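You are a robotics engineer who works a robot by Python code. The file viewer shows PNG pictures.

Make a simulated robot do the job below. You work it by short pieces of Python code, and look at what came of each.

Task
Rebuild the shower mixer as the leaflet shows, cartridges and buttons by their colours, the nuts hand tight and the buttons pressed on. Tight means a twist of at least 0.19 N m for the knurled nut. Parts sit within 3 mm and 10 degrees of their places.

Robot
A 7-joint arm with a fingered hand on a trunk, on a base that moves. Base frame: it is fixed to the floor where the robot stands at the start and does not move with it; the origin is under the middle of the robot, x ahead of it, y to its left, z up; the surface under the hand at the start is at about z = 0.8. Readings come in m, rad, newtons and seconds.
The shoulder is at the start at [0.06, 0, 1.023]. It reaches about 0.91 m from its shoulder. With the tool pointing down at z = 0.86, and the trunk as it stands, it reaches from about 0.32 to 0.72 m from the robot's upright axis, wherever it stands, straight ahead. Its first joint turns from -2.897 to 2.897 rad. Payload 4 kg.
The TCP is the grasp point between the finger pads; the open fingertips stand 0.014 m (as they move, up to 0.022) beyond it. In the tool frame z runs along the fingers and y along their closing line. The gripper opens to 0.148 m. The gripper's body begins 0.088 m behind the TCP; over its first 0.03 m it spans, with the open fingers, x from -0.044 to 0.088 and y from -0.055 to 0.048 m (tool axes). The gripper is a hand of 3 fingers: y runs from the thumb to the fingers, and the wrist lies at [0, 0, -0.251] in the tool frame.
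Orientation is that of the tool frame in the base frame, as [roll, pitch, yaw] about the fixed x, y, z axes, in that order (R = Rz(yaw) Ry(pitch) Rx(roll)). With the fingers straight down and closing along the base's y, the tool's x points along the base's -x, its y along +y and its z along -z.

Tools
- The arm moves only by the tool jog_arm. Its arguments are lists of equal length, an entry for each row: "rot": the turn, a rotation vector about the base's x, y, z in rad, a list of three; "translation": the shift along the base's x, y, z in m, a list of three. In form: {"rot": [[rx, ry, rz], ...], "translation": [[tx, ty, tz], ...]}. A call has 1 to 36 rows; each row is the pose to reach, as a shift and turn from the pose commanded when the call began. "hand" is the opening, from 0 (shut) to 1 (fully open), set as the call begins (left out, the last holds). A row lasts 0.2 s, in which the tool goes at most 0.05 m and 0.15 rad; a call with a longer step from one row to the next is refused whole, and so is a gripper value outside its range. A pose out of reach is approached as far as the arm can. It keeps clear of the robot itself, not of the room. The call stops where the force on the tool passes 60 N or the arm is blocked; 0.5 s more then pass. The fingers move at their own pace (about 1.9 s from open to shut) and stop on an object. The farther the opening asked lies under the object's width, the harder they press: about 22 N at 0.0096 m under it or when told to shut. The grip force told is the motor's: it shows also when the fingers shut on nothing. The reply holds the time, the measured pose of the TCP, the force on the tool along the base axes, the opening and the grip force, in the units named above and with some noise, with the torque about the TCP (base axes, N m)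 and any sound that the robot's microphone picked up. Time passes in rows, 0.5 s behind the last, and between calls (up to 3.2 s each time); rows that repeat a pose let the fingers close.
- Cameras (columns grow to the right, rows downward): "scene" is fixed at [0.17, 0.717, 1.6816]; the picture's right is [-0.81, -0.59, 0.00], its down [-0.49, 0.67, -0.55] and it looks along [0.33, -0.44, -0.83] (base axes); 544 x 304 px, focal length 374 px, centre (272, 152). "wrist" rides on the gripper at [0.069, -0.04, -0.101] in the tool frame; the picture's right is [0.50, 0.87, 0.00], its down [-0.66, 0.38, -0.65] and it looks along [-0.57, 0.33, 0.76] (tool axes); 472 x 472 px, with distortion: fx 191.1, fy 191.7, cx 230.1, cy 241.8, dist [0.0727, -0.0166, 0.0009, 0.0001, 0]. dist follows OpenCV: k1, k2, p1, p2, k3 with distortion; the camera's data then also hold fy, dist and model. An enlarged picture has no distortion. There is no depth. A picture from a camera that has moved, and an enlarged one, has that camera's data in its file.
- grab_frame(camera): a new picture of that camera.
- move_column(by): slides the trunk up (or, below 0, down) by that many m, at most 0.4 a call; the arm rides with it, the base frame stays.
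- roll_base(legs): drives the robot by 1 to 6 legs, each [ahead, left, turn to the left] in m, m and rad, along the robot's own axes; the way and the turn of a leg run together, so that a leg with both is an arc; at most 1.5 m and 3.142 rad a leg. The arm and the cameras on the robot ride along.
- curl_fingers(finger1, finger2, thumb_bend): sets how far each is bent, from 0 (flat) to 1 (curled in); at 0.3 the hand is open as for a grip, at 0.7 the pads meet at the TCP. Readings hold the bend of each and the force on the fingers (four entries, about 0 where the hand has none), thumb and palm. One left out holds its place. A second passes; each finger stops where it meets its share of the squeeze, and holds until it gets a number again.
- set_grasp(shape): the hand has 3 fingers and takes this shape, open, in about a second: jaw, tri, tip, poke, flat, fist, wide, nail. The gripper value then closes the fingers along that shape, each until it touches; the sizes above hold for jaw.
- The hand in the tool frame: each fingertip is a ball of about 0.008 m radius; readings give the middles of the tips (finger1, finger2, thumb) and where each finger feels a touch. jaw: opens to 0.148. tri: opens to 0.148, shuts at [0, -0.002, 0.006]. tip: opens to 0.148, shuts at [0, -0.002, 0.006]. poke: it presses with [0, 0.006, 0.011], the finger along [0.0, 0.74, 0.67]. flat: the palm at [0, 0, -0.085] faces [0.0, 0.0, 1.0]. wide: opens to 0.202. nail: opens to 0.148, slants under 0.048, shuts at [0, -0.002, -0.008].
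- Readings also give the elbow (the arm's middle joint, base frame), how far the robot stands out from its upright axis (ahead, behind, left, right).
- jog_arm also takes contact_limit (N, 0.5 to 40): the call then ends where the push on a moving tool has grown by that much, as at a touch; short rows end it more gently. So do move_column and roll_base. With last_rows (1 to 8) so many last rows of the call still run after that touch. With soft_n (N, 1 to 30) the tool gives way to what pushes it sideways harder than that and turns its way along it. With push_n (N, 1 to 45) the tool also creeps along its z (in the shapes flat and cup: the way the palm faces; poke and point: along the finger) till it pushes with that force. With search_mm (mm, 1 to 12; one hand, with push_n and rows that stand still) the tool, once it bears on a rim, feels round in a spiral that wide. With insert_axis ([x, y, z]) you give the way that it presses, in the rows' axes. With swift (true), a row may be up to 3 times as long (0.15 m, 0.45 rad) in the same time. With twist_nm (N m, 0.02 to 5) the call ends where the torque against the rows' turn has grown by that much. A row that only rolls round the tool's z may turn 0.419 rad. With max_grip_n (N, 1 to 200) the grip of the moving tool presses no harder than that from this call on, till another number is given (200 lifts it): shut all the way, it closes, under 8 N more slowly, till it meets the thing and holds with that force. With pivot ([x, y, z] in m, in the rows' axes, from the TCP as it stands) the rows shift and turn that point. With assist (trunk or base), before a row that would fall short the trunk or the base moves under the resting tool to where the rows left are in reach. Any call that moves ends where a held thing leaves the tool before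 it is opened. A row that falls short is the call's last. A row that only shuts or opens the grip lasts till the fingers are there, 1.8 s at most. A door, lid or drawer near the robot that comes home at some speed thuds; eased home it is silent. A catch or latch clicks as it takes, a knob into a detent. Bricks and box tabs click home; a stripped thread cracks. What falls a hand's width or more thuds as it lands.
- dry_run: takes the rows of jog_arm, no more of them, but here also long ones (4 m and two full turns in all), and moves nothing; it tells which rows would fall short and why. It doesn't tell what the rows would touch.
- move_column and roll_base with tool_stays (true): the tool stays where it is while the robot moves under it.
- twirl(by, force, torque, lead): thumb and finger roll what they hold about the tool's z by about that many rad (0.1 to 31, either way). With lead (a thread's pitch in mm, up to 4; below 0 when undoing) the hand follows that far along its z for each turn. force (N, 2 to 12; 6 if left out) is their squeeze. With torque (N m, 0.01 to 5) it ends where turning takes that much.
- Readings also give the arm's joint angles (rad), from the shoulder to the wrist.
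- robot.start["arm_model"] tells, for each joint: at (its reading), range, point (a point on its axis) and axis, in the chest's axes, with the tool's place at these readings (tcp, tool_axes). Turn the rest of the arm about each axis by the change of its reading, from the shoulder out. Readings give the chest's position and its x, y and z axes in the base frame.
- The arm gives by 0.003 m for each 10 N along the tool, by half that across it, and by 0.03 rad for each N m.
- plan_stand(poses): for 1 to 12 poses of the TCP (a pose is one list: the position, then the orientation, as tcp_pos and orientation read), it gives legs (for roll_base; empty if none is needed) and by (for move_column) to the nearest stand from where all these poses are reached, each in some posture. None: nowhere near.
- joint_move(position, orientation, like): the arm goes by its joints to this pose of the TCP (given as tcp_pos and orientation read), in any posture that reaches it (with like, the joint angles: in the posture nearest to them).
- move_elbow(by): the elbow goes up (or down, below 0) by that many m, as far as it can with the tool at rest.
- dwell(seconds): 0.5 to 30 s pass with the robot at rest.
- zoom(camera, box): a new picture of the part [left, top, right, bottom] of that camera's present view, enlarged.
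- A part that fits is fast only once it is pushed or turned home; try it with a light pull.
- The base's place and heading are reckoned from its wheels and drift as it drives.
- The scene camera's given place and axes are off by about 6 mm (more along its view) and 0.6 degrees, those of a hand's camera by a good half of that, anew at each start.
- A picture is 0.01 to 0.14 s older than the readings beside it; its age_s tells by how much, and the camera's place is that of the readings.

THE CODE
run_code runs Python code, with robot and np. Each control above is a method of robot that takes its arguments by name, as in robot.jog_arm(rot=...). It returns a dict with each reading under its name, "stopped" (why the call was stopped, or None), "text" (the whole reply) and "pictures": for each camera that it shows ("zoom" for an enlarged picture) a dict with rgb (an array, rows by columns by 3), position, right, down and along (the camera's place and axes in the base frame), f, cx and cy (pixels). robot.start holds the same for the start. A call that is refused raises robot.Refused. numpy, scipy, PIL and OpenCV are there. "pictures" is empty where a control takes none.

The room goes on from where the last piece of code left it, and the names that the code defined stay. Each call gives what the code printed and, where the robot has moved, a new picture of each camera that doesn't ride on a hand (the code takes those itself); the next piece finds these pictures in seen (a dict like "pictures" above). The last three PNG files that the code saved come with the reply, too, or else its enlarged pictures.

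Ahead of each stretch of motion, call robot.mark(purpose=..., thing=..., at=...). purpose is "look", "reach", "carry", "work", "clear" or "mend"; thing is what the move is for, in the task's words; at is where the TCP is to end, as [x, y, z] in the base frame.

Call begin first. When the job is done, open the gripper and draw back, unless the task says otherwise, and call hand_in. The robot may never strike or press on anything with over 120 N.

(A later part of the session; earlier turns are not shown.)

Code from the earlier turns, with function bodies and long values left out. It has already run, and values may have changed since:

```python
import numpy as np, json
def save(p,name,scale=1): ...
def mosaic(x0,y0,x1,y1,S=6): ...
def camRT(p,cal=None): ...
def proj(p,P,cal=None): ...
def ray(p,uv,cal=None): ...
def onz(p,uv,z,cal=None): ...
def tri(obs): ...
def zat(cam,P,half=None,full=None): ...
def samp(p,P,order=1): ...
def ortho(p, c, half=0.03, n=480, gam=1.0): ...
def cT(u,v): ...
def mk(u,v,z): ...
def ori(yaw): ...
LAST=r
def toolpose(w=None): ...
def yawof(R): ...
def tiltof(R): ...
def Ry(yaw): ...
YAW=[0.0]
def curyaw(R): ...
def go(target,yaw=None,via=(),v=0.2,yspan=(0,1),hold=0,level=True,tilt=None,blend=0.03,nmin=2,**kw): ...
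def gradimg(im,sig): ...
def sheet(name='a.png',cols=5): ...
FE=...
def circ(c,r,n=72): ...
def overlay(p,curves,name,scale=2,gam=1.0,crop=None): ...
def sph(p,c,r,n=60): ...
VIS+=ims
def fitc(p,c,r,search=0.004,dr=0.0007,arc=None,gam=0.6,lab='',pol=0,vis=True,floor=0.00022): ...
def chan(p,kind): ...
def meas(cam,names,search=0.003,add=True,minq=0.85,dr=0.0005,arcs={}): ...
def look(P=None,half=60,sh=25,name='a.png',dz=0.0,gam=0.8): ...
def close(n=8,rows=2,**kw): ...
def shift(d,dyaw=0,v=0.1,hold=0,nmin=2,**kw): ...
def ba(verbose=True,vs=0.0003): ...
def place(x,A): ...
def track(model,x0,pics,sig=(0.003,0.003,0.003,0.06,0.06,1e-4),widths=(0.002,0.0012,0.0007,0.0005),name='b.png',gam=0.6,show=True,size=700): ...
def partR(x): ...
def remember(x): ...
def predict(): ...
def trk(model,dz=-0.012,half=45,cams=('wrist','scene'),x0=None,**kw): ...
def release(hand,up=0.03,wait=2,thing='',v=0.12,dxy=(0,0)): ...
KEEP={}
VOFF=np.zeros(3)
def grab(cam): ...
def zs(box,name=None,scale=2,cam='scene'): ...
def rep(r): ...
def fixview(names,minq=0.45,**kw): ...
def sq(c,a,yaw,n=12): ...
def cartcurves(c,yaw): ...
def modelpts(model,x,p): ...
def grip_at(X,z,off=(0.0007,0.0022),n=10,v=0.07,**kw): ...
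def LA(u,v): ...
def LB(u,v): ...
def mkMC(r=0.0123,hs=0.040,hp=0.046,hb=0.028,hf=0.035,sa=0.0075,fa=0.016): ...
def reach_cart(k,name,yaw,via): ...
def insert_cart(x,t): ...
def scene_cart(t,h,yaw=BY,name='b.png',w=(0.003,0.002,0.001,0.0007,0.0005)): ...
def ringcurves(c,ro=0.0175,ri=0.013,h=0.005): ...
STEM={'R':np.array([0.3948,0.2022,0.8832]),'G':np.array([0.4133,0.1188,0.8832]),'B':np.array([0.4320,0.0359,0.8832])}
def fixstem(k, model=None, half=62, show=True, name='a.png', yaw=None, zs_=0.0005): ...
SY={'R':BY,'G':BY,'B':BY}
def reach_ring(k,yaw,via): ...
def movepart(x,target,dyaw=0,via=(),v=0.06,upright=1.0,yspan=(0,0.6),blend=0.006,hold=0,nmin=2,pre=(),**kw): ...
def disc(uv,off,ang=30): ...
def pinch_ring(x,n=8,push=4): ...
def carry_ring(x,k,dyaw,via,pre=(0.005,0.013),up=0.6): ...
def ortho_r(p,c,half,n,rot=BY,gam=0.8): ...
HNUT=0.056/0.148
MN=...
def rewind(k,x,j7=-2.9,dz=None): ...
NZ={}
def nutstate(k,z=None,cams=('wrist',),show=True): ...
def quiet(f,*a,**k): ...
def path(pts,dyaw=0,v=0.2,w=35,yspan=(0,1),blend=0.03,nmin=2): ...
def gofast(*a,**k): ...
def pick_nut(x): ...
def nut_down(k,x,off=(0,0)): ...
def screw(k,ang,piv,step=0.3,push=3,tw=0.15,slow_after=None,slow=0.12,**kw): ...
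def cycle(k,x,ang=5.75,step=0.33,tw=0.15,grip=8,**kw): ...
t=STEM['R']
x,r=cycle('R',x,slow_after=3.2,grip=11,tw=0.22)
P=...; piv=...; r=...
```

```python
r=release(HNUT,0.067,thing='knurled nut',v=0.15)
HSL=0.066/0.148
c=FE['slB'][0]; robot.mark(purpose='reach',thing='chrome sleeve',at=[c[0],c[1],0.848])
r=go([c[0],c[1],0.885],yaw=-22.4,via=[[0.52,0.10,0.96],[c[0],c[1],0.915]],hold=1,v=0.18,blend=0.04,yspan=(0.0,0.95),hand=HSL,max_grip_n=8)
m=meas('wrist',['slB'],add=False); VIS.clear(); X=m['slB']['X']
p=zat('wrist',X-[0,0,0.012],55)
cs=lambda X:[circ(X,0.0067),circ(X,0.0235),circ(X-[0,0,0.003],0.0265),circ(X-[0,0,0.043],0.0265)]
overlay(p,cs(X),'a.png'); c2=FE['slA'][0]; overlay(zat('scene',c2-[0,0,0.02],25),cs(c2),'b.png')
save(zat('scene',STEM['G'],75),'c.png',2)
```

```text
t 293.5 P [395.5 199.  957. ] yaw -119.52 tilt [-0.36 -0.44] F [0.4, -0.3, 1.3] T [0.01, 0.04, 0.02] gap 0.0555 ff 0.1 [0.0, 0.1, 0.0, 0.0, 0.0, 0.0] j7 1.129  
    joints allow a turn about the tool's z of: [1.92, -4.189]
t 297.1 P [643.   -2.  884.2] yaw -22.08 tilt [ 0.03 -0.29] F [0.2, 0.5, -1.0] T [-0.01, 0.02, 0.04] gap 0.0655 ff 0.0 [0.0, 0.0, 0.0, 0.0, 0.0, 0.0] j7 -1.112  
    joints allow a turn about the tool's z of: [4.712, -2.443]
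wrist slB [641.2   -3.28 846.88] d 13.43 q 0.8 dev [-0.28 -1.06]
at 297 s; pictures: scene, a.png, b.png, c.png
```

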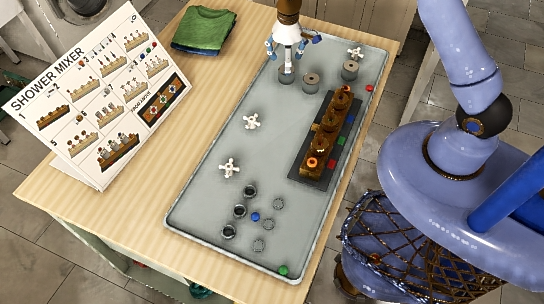

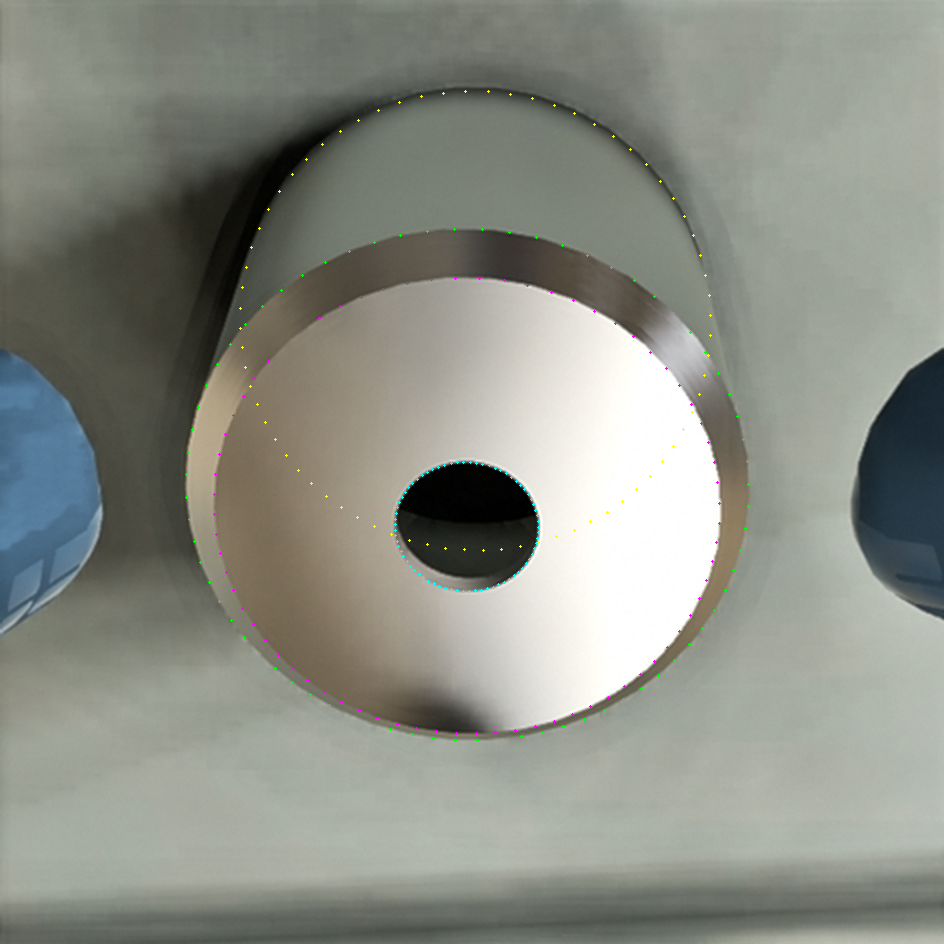

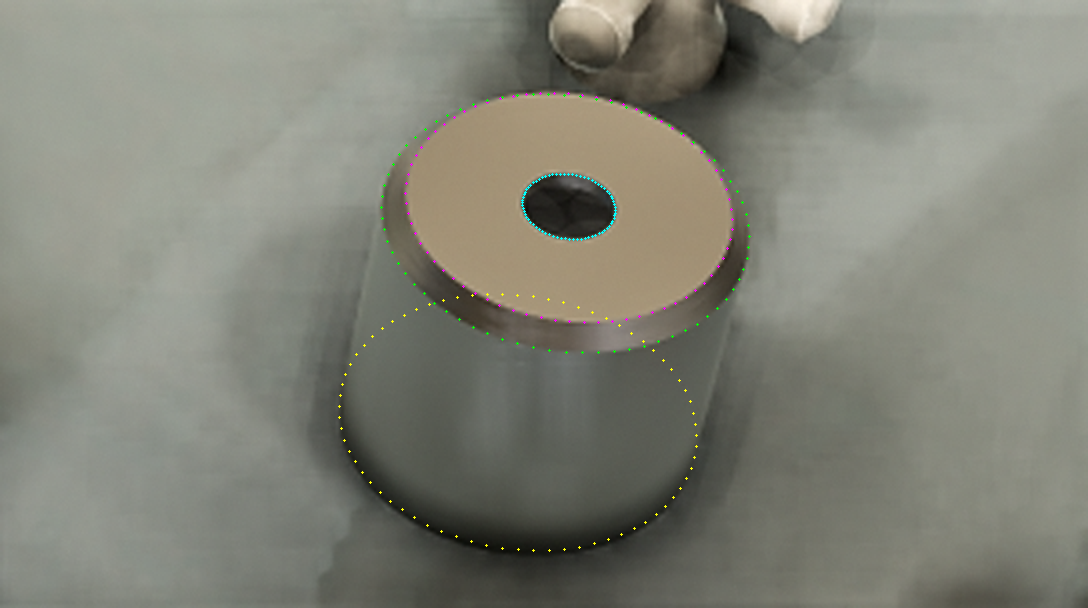

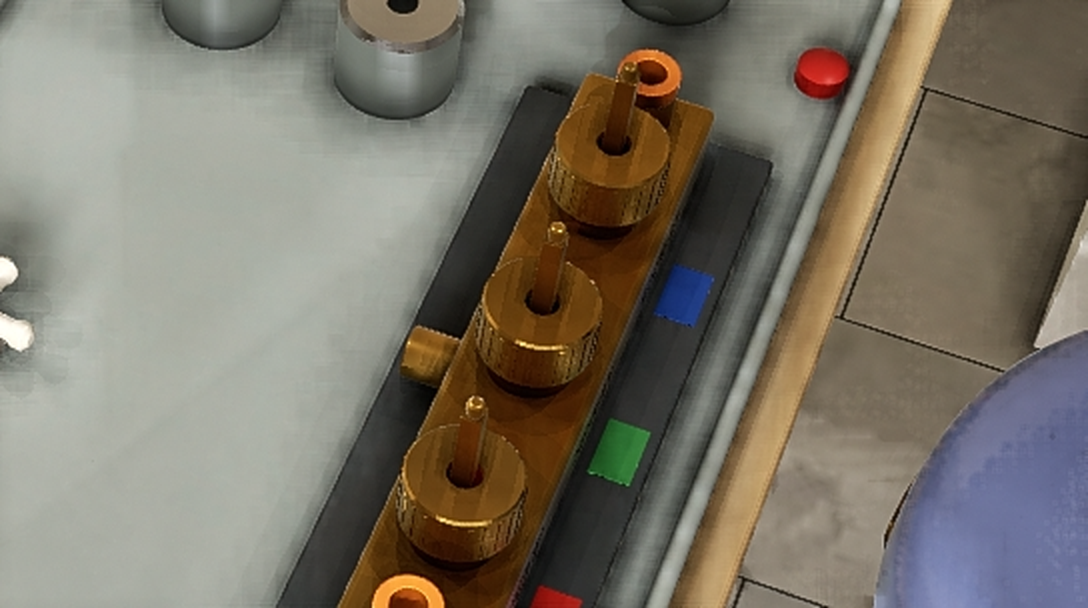

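```python
MSL=[('c',0.0067,0,(30,330)),('c',0.0235,0,'all'),('c',0.0265,-0.003,(135,225)),('c',0.0265,-0.043,(135,225))]
for k in 'RGB':
    ps=zat('scene',STEM[k]+[0,0,0.02]); KEEP['st'+k]=ps
    xx=track(MN[1:],np.r_[STEM[k][:2],0.8875,0,0,0],[ps],sig=(0.0003,0.0003,0.002,0.01,0.01,1e-4),show=False)
x=trk(MSL,dz=-0.012,half=55,x0=np.r_[X,0,0,0],cams=('wrist',),sig=(0.002,0.002,0.001,0.002,0.002,1e-4),show=False)
def pick_sleeve(x):
    r=grip_at(x,x[2]-0.0003,off=(0.0003,0.0008),n=8)
    return trk(MSL,dz=-0.01,half=75,x0=x,cams=('wrist',),sig=(0.002,0.002,0.001,0.01,0.01,1e-4),widths=(0.003,0.002,0.0012,0.0007,0.0005),show=False)
MSU2=[('b',0.0074,0.016,0.040,'v'),('b',0.0074,0,0.0403,'t'),('c',0.0028,0.0457,'far')]
def carry_sleeve(x,k,ref,via,yaw=40):
    t=STEM[k]; robot.mark(purpose='carry',thing='chrome sleeve',at=[t[0],t[1],0.895])
    r=movepart(x,np.r_[t[:2],0.9375],dyaw=yaw-YAW[0],via=list(via)+[np.r_[t[:2],0.986]],v=0.18,blend=0.018,yspan=(0.1,0.8),hold=1,upright=0.5)
    if r['stopped']: return None
    fixstem(ref,MSU2,half=55,name='c.png',zs_=0.0008)
    x=trk(MSL,dz=-0.01,half=75,sig=(0.002,0.002,0.002,0.03,0.03,1e-4),widths=(0.002,0.0012,0.0007,0.0005)); print((x[:3]-t)*1000)
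    p=zat('wrist',t+[0,0,0.04],60); overlay(p,[circ(t+[0,0,0.0457],0.0028,30),circ(t+[0,0,0.004],0.0212),circ(x[:3],0.00665)],'a.png',gam=0.6); return x
x=pick_sleeve(x)
x=carry_sleeve(x,'R','G',[x[:3]+[0,0,0.07],[0.53,0.10,0.984]])
```

```text
pose [394.54 202.15 886.78] rot [ 0.52  0.36 -0.  ] sd [0.16 0.27 0.45] [0.41 0.46 0.01] inl 50 / 51
pose [413.19 118.82 886.4 ] rot [0.39 0.19 0.  ] sd [0.18 0.28 0.4 ] [0.45 0.46 0.01] inl 38 / 46
pose [431.92  35.92 886.29] rot [ 0.19  0.24 -0.  ] sd [0.17 0.28 0.36] [0.48 0.49 0.01] inl 36 / 40
pred [641.2   -3.28 846.88] [0. 0. 0.]
pose [641.12  -3.25 846.99] rot [0.01 0.09 0.  ] sd [0.08 0.03 0.17] [0.1  0.1  0.01] inl 154 / 166
in tool [ 1.36 -1.7  37.2 ]
t 298.1 P [641.   -3.3 847. ] yaw -22.16 tilt [-0.28  0.15] F [0.4, -0.4, 0.0] T [0.01, 0.03, 0.01] gap 0.0655 ff 0.0 [0.0, 0.1, 0.1, 0.0, 0.0, 0.1] j7 -1.112  
    joints allow a turn about the tool's z of: [4.712, -2.443]
t 299.6 P [640.8  -3.2 847.2] yaw -22.17 tilt [-0.24  0.16] F [-0.1, 0.1, -0.1] T [0.0, -0.03, 0.04] gap 0.0486 ff 8.2 [7.3, 7.4, 0.0, 0.0, 6.9, 0.0] j7 -1.112  
    mean force: [0.12, -0.23, 0.09]
    touch: [[0.0221, 0.0123, 0.0059], [-0.023, 0.0137, 0.0059], [-0.0006, -0.0262, 0.006]]
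    joints allow a turn about the tool's z of: [4.712, -2.443]
[[0.0276, 0.0146, 0.0063], [-0.0281, 0.0164, 0.0057], [0.0001, -0.0317, 0.0062]]
pred [641.12  -3.25 846.99] [0.01 0.09 0.  ]
pose [640.7   -3.34 847.93] rot [ 0.26 -0.57 -0.  ] sd [0.09 0.04 0.14] [0.22 0.13 0.01] inl 160 / 164
in tool [ 0.1  -0.16 -0.73]
t 303.0 P [394.1 201.1 938.4] yaw 39.82 tilt [-0.26 -0.16] F [-0.1, -0.5, 0.4] T [-0.03, -0.01, -0.02] gap 0.0488 ff 7.7 [7.2, 6.7, 0.1, 0.1, 7.7, 0.0] j7 -1.576  
    touch: [[0.0227, 0.012, 0.0046], [-0.0233, 0.0124, 0.006], [-0.0006, -0.0269, 0.0041]]
    joints allow a turn about the tool's z of: [4.538, -1.396]
pose [413.16 117.58 885.25] rot [-0.03  0.07 14.87] sd [0.23 0.08 0.47] [0.1  0.17 0.83] inl 78 / 94
VOFF [ 0.14  1.22 -2.05]
pred [394.22 202.15 937.05] [ 6.000e-01 -4.000e-02  6.199e+01]
pose [393.98 201.84 937.84] rot [-0.36  0.7  61.99] sd [0.03 0.03 0.06] [0.12 0.19 0.01] inl 273 / 288
in tool [ 0.48 -0.24 -1.52]
[-0.81516848 -0.35691829 54.63726255]
at 303 s; pictures: scene, c.png, b.png, a.png
```

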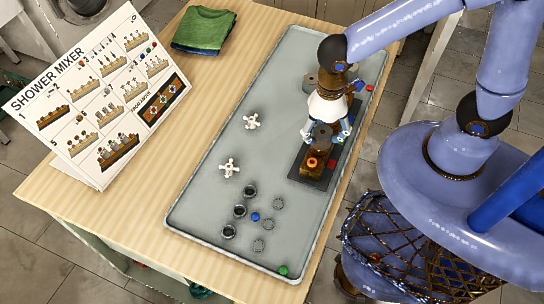

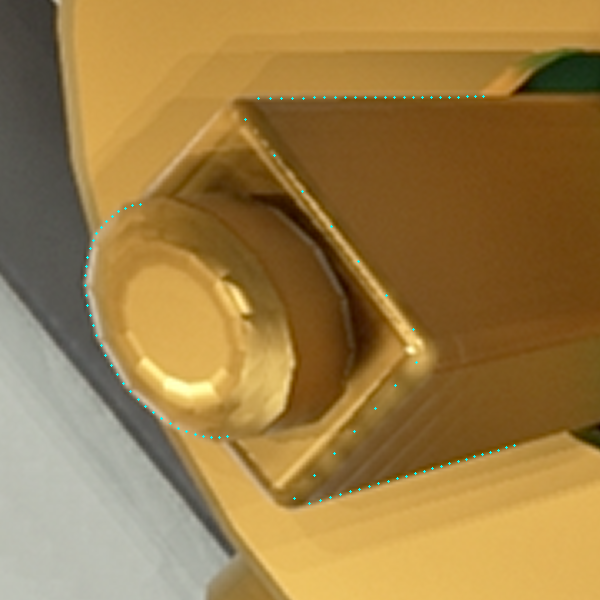

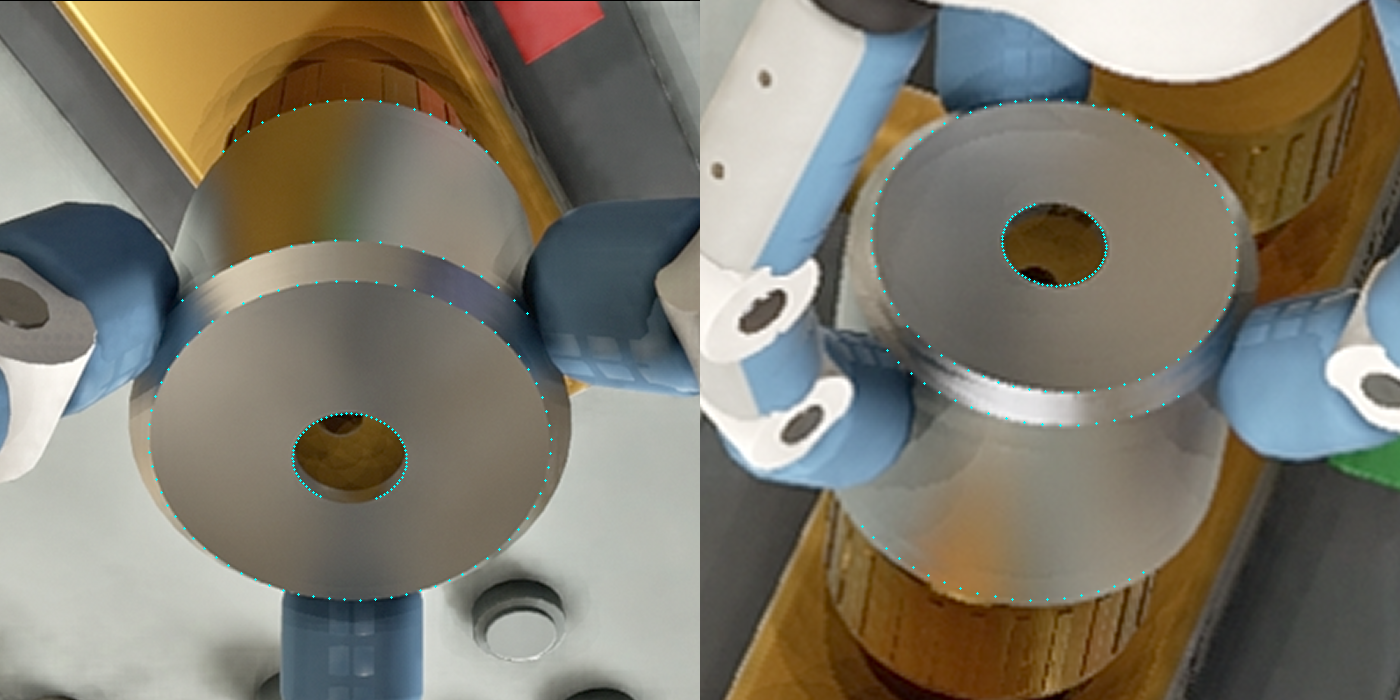

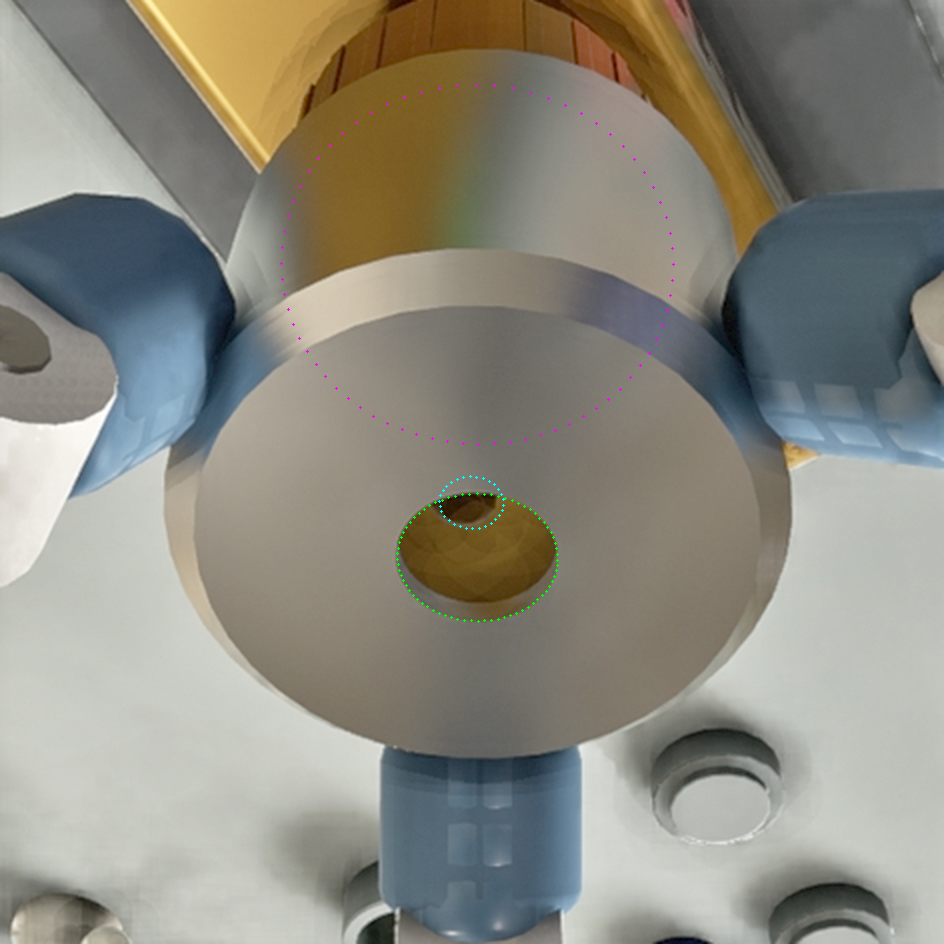

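```python
import inspect
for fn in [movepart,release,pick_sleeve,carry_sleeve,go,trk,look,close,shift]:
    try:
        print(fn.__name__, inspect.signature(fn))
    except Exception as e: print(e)
print(x)
r=movepart(x, np.r_[STEM['R'][:2],0.887], via=[np.r_[STEM['R'][:2],0.934]], v=0.025, contact_limit=3, upright=0, blend=0.001)
print(LAST.get('text') if isinstance(LAST,dict) else LAST)
look(np.r_[STEM['R'][:2],0.885],half=0.05,name='a.png')
```

```text
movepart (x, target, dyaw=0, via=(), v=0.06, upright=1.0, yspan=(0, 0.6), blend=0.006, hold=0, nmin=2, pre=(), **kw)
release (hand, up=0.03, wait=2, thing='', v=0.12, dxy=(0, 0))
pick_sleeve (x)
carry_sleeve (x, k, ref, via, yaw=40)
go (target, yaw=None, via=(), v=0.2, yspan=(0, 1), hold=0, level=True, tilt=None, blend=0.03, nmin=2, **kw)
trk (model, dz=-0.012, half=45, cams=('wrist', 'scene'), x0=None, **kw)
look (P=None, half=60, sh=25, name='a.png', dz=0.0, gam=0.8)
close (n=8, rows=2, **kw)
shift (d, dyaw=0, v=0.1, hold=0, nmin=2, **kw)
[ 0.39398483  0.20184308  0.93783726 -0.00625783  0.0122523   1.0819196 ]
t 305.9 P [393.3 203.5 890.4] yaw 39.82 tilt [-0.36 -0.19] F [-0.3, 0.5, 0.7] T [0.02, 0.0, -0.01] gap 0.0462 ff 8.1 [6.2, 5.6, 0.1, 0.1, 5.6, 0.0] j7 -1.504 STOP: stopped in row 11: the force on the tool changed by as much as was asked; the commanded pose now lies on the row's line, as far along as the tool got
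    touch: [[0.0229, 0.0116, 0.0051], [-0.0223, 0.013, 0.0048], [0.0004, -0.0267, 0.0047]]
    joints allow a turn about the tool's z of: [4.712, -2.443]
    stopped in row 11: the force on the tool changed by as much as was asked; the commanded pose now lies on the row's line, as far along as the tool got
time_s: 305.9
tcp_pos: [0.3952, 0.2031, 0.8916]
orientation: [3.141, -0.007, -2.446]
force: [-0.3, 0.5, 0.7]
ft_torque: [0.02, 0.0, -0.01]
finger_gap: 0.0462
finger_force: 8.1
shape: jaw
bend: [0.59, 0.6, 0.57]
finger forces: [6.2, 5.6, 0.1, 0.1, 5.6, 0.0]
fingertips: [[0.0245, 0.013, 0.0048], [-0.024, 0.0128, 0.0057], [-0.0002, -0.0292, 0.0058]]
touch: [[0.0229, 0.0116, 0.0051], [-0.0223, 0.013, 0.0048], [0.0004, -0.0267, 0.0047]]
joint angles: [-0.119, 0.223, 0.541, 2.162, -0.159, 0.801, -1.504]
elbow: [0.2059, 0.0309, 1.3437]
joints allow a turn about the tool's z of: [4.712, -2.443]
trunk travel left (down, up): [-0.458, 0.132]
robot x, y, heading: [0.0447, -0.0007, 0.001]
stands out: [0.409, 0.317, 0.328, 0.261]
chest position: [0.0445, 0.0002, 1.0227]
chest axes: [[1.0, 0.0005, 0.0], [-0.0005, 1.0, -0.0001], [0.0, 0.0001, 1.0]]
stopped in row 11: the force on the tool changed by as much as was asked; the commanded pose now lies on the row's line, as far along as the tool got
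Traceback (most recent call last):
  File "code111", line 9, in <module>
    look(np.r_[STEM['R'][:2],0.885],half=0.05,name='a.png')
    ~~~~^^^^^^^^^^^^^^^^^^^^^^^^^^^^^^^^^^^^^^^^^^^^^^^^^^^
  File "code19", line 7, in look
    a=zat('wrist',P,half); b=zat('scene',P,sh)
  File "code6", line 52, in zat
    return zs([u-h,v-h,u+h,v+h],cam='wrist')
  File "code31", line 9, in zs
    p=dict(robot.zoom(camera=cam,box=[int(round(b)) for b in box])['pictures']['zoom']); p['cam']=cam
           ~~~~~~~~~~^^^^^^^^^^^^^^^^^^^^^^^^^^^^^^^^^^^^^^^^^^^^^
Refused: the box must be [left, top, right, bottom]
at 306 s; pictures: scene
```

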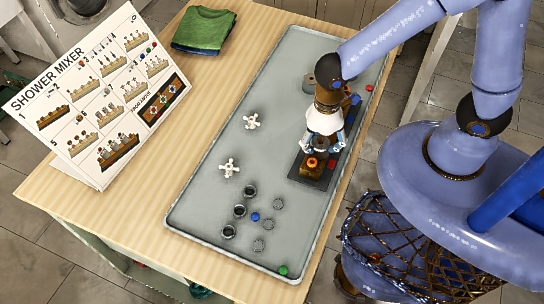

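```python
look(np.r_[STEM['R'][:2],0.880],half=90,sh=25,name='a.png')
```

```text
at 306 s; pictures: a.png
```

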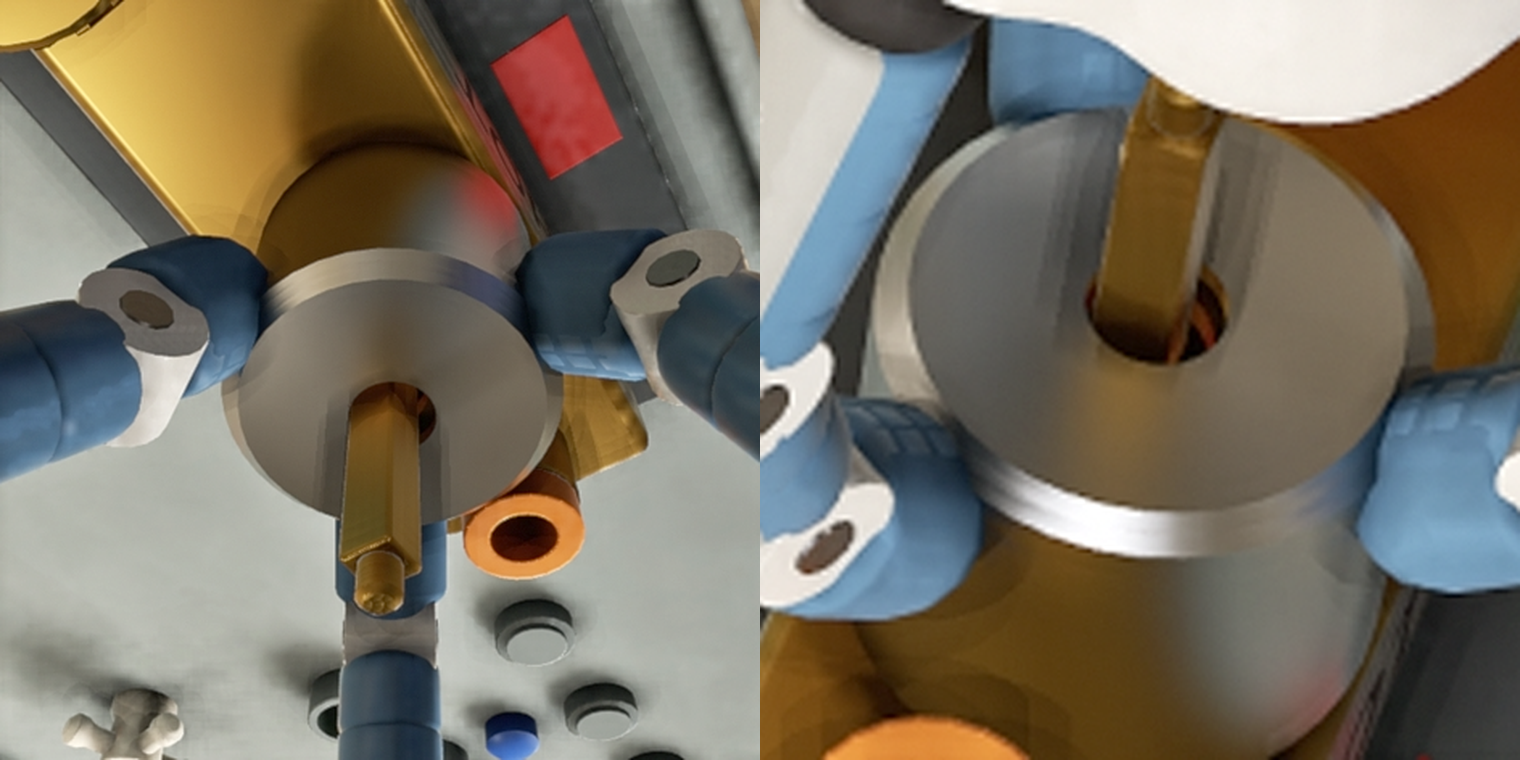

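```python
x1=trk(MSL,dz=0,half=80,x0=np.r_[STEM['R'][:2]+[-0.001,0.001],0.8895,0,0,x[5]],cams=('wrist',),sig=(0.002,0.002,0.002,0.01,0.01,1e-4))
print(x1, (x1[:3]-STEM['R'])*1000)
```

```text
pred [393.8 203.2 889.5] [ 0.    0.   61.99]
pose [392.6  202.55 891.72] rot [6.000e-02 1.700e-01 6.199e+01] sd [0.05 0.09 0.16] [0.2  0.22 0.01] inl 130 / 140
in tool [ 1.1  -0.27 -1.34]
[3.92600667e-01 2.02551072e-01 8.91723769e-01 1.03546287e-03
 2.92608217e-03 1.08191960e+00] [-2.19933335  0.35107215  8.52376911]
at 306 s; pictures: b.png
```

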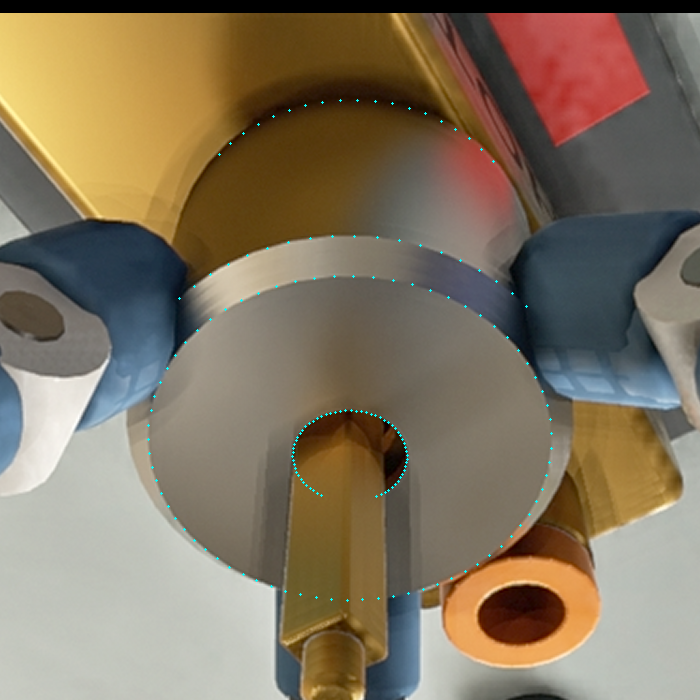

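```python
print(SY, VOFF)
xs_=trk(MSU2,dz=0.01,half=80,x0=np.r_[STEM['R']+[-0.001,0,0],0,0,np.radians(SY['R'])] if isinstance(SY,dict) else None,cams=('wrist',),sig=(0.002,0.002,0.0003,0.001,0.001,0.1))
print((x1[:2]-xs_[:2])*1000)
```

```text
{'R': np.float64(0.22043508452688385), 'G': np.float64(0.22043508452688385), 'B': np.float64(0.22043508452688385)} [0. 0. 0.]
pred [393.8 202.2 883.2] [0.   0.   0.22]
pose [393.43 201.32 883.36] rot [-0.000e+00 -1.000e-02  1.325e+01] sd [0.13 0.29 0.26] [0.06 0.06 1.89] inl 60 / 77
in tool [ 1.2  -1.75  7.02]
[-0.82616248  1.22816321]
at 306 s; pictures: b.png
```

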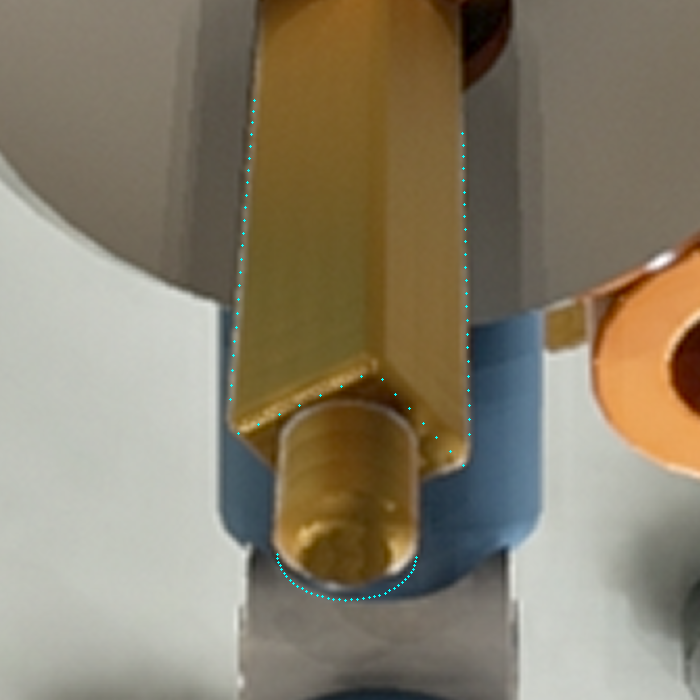

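```python
shift([0.0008,-0.0011,0.0],v=0.02,nmin=1)
release(HSL,up=0.066,thing='chrome sleeve')
slC=np.array([0.5574,-0.0134,0.8469])
robot.mark(purpose='reach',thing='second chrome sleeve',at=[slC[0],slC[1],0.845])
go([slC[0],slC[1],0.885],yaw=40,via=[[0.52,0.06,0.958]],hand=HSL,hold=1)
x=trk(MSL,dz=-0.012,half=55,x0=np.r_[slC,0,0,x[5]],cams=('wrist',),sig=(0.002,0.002,0.001,0.002,0.002,1e-4))
```

```text
t 306.3 P [395.2 203.1 891.7] yaw 39.93 tilt [-0.31 -0.27] F [-1.1, 0.6, 0.6] T [-0.01, -0.02, 0.02] gap 0.0463 ff 8.4 [6.5, 5.9, 0.0, 0.0, 5.4, 0.0] j7 -1.506  
    touch: [[0.0226, 0.0133, 0.0052], [-0.0219, 0.0127, 0.005], [-0.0001, -0.0271, 0.0047]]
    joints allow a turn about the tool's z of: [4.712, -2.443]
t 308.8 P [395.6 203.4 958. ] yaw 39.86 tilt [-0.21 -0.13] F [0.7, -0.1, 0.6] T [0.01, 0.03, 0.04] gap 0.0652 ff 0.0 [0.0, 0.0, 0.1, 0.1, 0.1, 0.0] j7 -1.599  
    joints allow a turn about the tool's z of: [4.538, -1.396]
t 311.1 P [558.2 -13.7 887.8] yaw 39.87 tilt [-0.32 -0.06] F [0.2, 0.8, 0.2] T [0.01, 0.01, 0.0] gap 0.0649 ff 0.1 [0.0, 0.1, 0.0, 0.1, 0.1, 0.1] j7 -2.154  
    joints allow a turn about the tool's z of: [6.109, -1.571]
pred [557.4 -13.4 846.9] [ 0.    0.   61.99]
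pose [558.07 -13.67 847.98] rot [-1.100e-01  3.000e-02  6.199e+01] sd [0.04 0.07 0.17] [0.09 0.1  0.01] inl 144 / 157
in tool [-1.200e-01 -3.000e-02  3.978e+01]
at 311 s; pictures: scene, b.png
```

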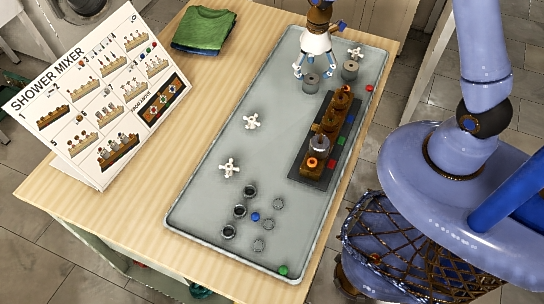

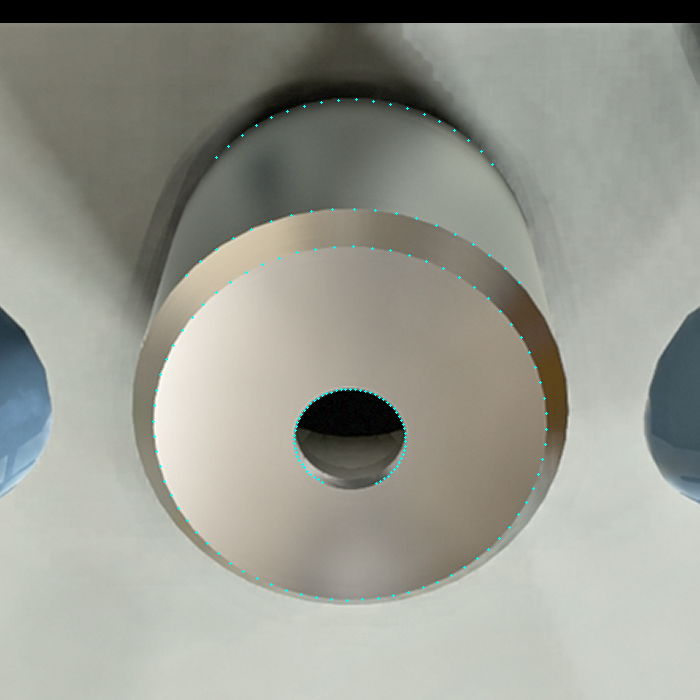

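```python
x=pick_sleeve(x)
print(x)
```

```text
t 312.2 P [557.2 -13.3 845.1] yaw 39.81 tilt [0.06 0.17] F [-0.3, -0.2, 0.1] T [-0.01, 0.0, 0.0] gap 0.0649 ff 0.0 [0.0, 0.1, 0.0, 0.1, 0.0, 0.1] j7 -2.133  
    joints allow a turn about the tool's z of: [6.109, -1.571]
t 313.5 P [557.4 -13.3 845.3] yaw 39.84 tilt [0.1  0.17] F [-1.2, 0.0, 0.2] T [0.0, 0.04, 0.02] gap 0.0475 ff 8.4 [7.1, 7.1, 0.0, 0.1, 7.3, 0.1] j7 -2.133  
    mean force: [0.1, -0.14, 0.04]
    touch: [[0.023, 0.0136, 0.0059], [-0.024, 0.0137, 0.0062], [0.0002, -0.0248, 0.0053]]
    joints allow a turn about the tool's z of: [6.109, -1.571]
[[0.0281, 0.0156, 0.0058], [-0.0283, 0.0154, 0.0055], [0.0005, -0.0304, 0.0055]]
pred [558.07 -13.67 847.98] [-1.100e-01  3.000e-02  6.199e+01]
pose [555.82 -12.18 848.4 ] rot [-0.45  0.13 61.99] sd [0.05 0.08 0.13] [0.13 0.19 0.01] inl 155 / 164
in tool [ 0.45  1.84 -3.14]
[ 0.55582363 -0.01218086  0.84840377 -0.00781138  0.0023434   1.0819196 ]
at 314 s; pictures: scene, 1231_zoom.png
```

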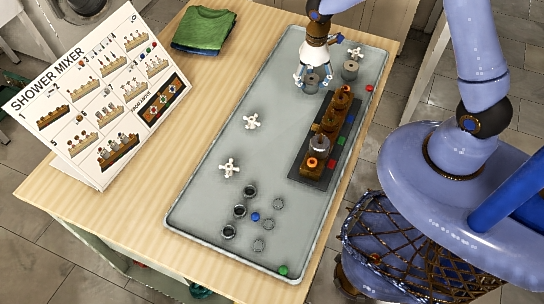

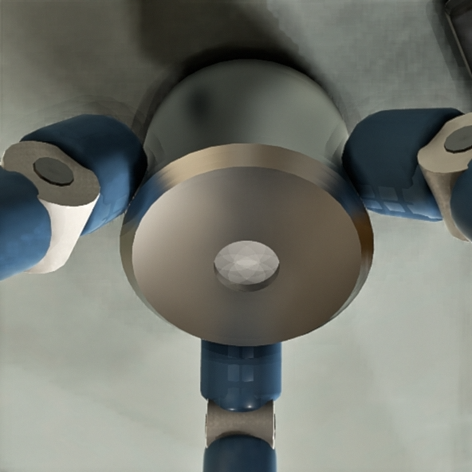

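```python
x=carry_sleeve(x,'G','B',[np.r_[x[:2],0.90],np.array([0.50,0.04,0.984])],yaw=40)
print(x,(x[:2]-STEM['G'][:2])*1000)
```

```text
t 316.0 P [415.  115.8 936.8] yaw 40.33 tilt [0.41 0.37] F [1.0, 0.3, -0.3] T [0.02, 0.01, 0.0] gap 0.0476 ff 8.2 [7.0, 7.3, 0.1, 0.0, 7.3, 0.0] j7 -1.894  
    touch: [[0.0232, 0.0146, 0.0057], [-0.0233, 0.0148, 0.0059], [-0.0006, -0.0244, 0.006]]
    joints allow a turn about the tool's z of: [4.887, -1.047]
pose [431.21  35.68 884.83] rot [-1.000e-02  4.000e-02  1.498e+01] sd [0.26 0.08 0.53] [0.11 0.17 0.79] inl 71 / 81
VOFF [ 0.79  0.22 -1.63]
pred [414.2  117.1  938.28] [-0.25 -0.19 62.48]
pose [414.1  116.77 939.04] rot [-0.31  0.09 62.48] sd [0.04 0.04 0.05] [0.14 0.21 0.01] inl 265 / 299
in tool [ 0.74  1.67 -3.9 ]
[ 0.79510849 -2.02995057 55.83943435]
[ 0.41409511  0.11677005  0.93903943 -0.0054134   0.00151739  1.09045278] [ 0.79510849 -2.02995057]
at 316 s; pictures: scene, c.png, b.png, a.png
```

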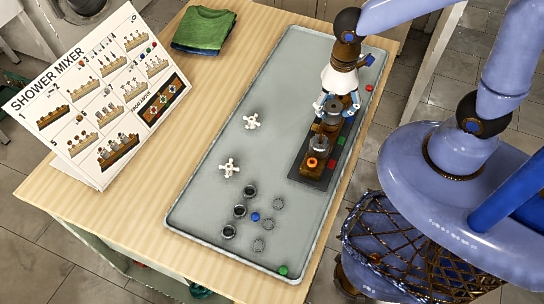

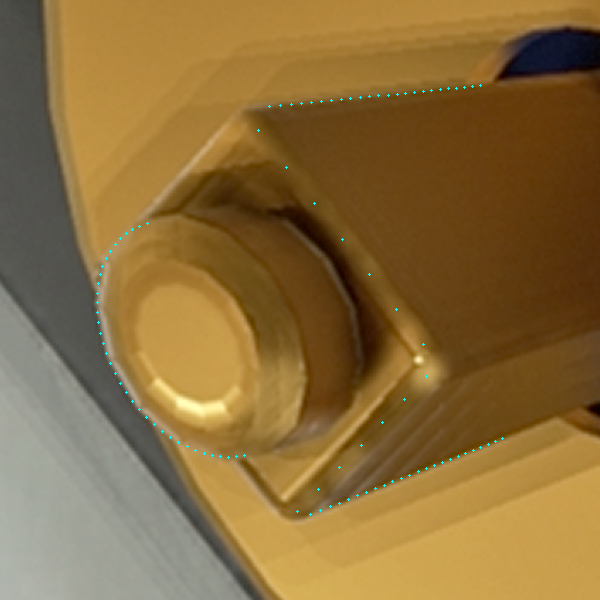

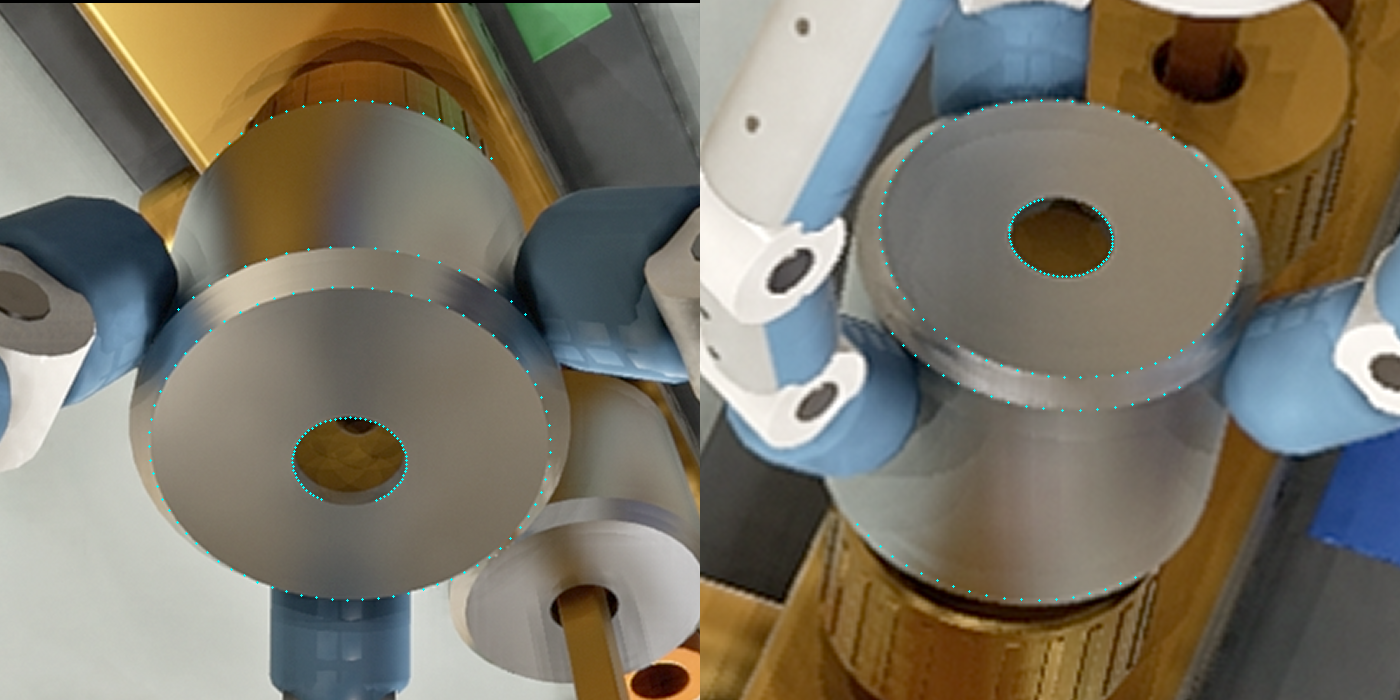

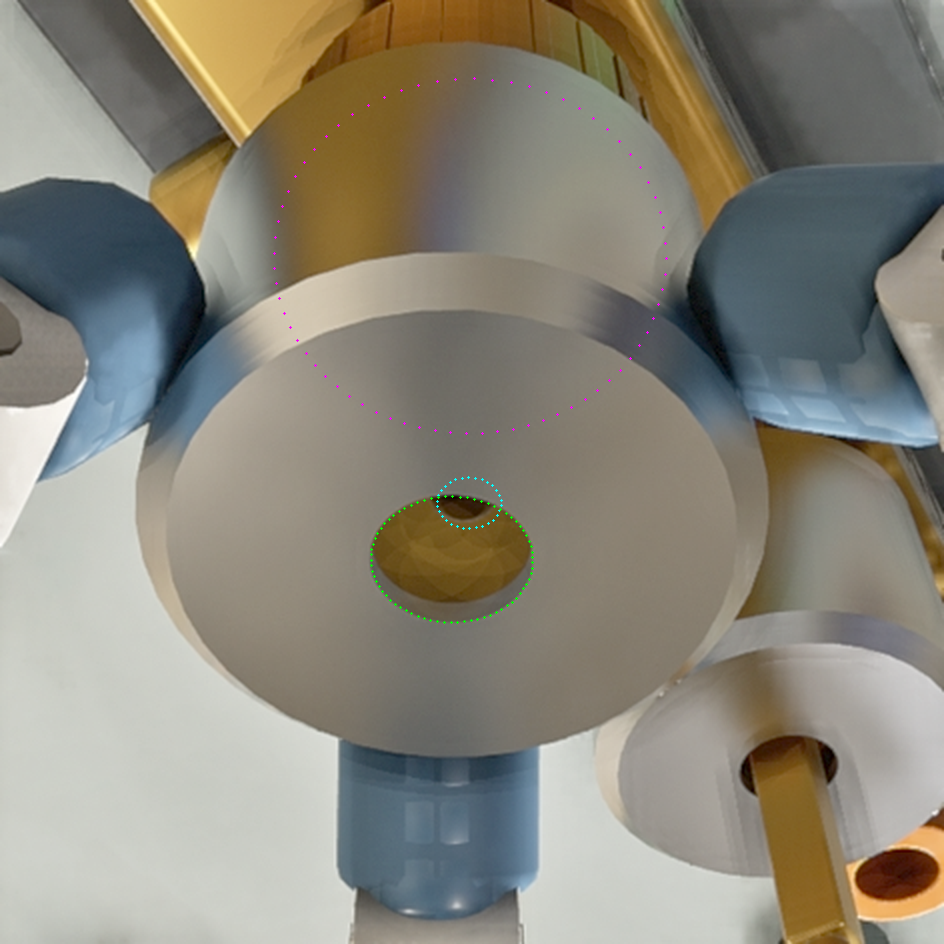

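```python
tg=STEM['G'][:2]+[0.0004,-0.0007]
r=movepart(x, np.r_[tg,0.888], via=[np.r_[tg,0.935]], v=0.025, contact_limit=3, upright=0, blend=0.001)
x1=trk(MSL,dz=0,half=80,x0=np.r_[tg,0.8915,0,0,x[5]],cams=('wrist',),sig=(0.002,0.002,0.002,0.01,0.01,1e-4),name='a.png')
xs_=trk(MSU2,dz=0.01,half=80,x0=np.r_[x1[:2],STEM['G'][2],0,0,SY['G']],cams=('wrist',),sig=(0.002,0.002,0.0003,0.001,0.001,0.1))
print((x1[:2]-xs_[:2])*1000)
```

```text
t 318.8 P [415.1 116.8 890. ] yaw 40.33 tilt [0.41 0.3 ] F [-0.6, -0.2, 0.9] T [0.02, 0.0, -0.01] gap 0.0466 ff 7.6 [7.0, 7.2, 0.0, 0.0, 6.6, 0.0] j7 -1.819 STOP: stopped in row 11: the force on the tool changed by as much as was asked; the commanded pose now lies on the row's line, as far along as the tool got
    touch: [[0.0227, 0.0142, 0.0056], [-0.0235, 0.0141, 0.0058], [-0.0011, -0.0251, 0.0043]]
    joints allow a turn about the tool's z of: [4.887, -1.222]
    stopped in row 11: the force on the tool changed by as much as was asked; the commanded pose now lies on the row's line, as far along as the tool got
pred [413.7 118.1 891.5] [ 0.    0.   62.48]
pose [413.85 118.16 893.7 ] rot [-0.4   0.21 62.48] sd [0.05 0.09 0.15] [0.13 0.18 0.01] inl 139 / 144
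in tool [-0.    1.85 -3.71]
pred [413.85 118.16 883.2 ] [ 0.    0.   12.63]
pose [413.6  117.42 883.4 ] rot [-0.   0.  20.9] sd [0.12 0.29 0.24] [0.06 0.06 2.79] inl 78 / 87
in tool [0.76 1.46 6.59]
[0.25133533 0.73998478]
at 319 s; pictures: scene, a.png, b.png
```

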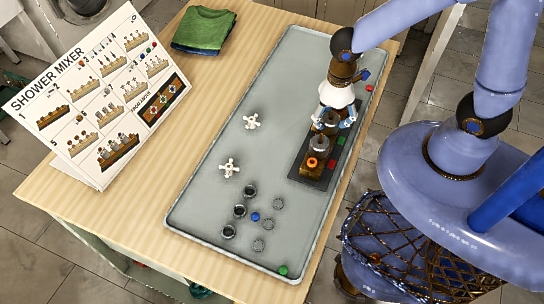

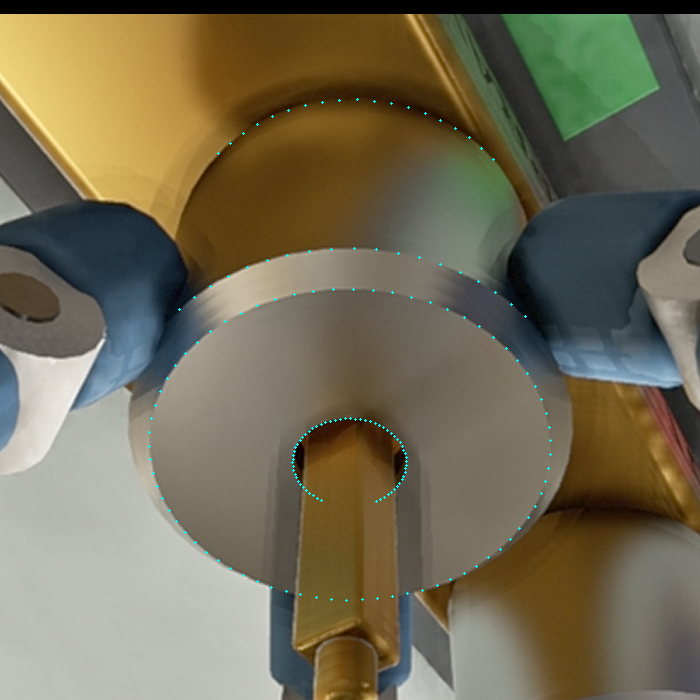

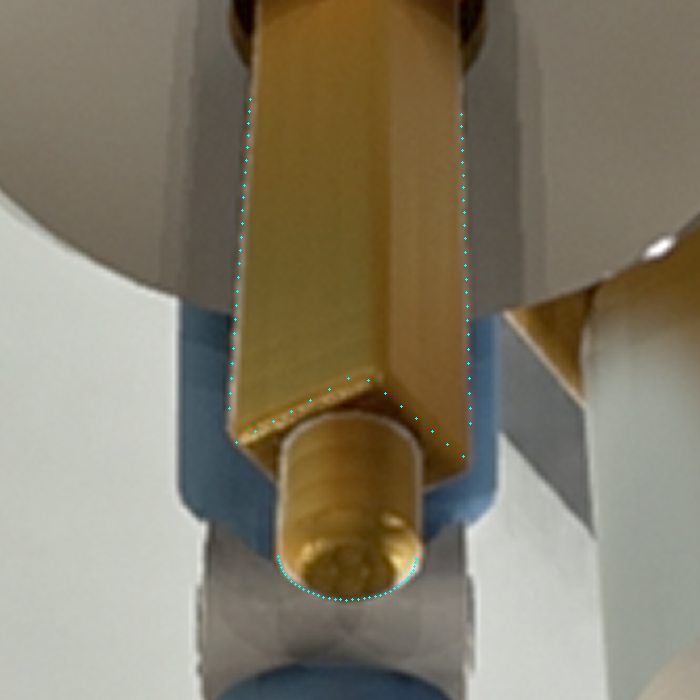

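```python
release(HSL,up=0.068,thing='chrome sleeve')
slA=np.array([0.4873,-0.1342,0.8469])
robot.mark(purpose='reach',thing='third chrome sleeve',at=[slA[0],slA[1],0.845])
go([slA[0],slA[1],0.885],yaw=40,via=[[0.475,-0.07,0.960]],hand=HSL,hold=1)
x=trk(MSL,dz=-0.012,half=55,x0=np.r_[slA,0,0,x[5]],cams=('wrist',),sig=(0.002,0.002,0.001,0.002,0.002,1e-4))
KEEP['wA']=grab('wrist')
KEEP['hA_w']=zat('wrist',[0.513,-0.216,0.825],45); save(KEEP['hA_w'],'c.png')
```

```text
t 321.3 P [413.8 114.9 960.2] yaw 40.34 tilt [0.54 0.31] F [0.0, 0.0, -0.3] T [-0.01, 0.01, 0.0] gap 0.0661 ff 0.0 [0.0, 0.1, 0.0, 0.0, 0.0, 0.0] j7 -1.92  
    joints allow a turn about the tool's z of: [4.887, -1.047]
t 323.3 P [ 488.9 -131.8  883.3] yaw 39.92 tilt [-0.22 -0.33] F [-0.3, -0.3, -0.5] T [0.0, 0.02, 0.02] gap 0.0662 ff 0.0 [0.1, 0.1, 0.0, 0.0, 0.1, 0.0] j7 -2.524  
    joints allow a turn about the tool's z of: [6.283, -1.396]
pred [ 487.3 -134.2  846.9] [ 0.    0.   62.48]
pose [ 487.2  -133.03  847.83] rot [-1.000e-02 -1.000e-02  6.248e+01] sd [0.04 0.08 0.17] [0.1  0.1  0.01] inl 141 / 151
in tool [ 1.83  0.24 35.45]
at 323 s; pictures: scene, b.png, c.png
```

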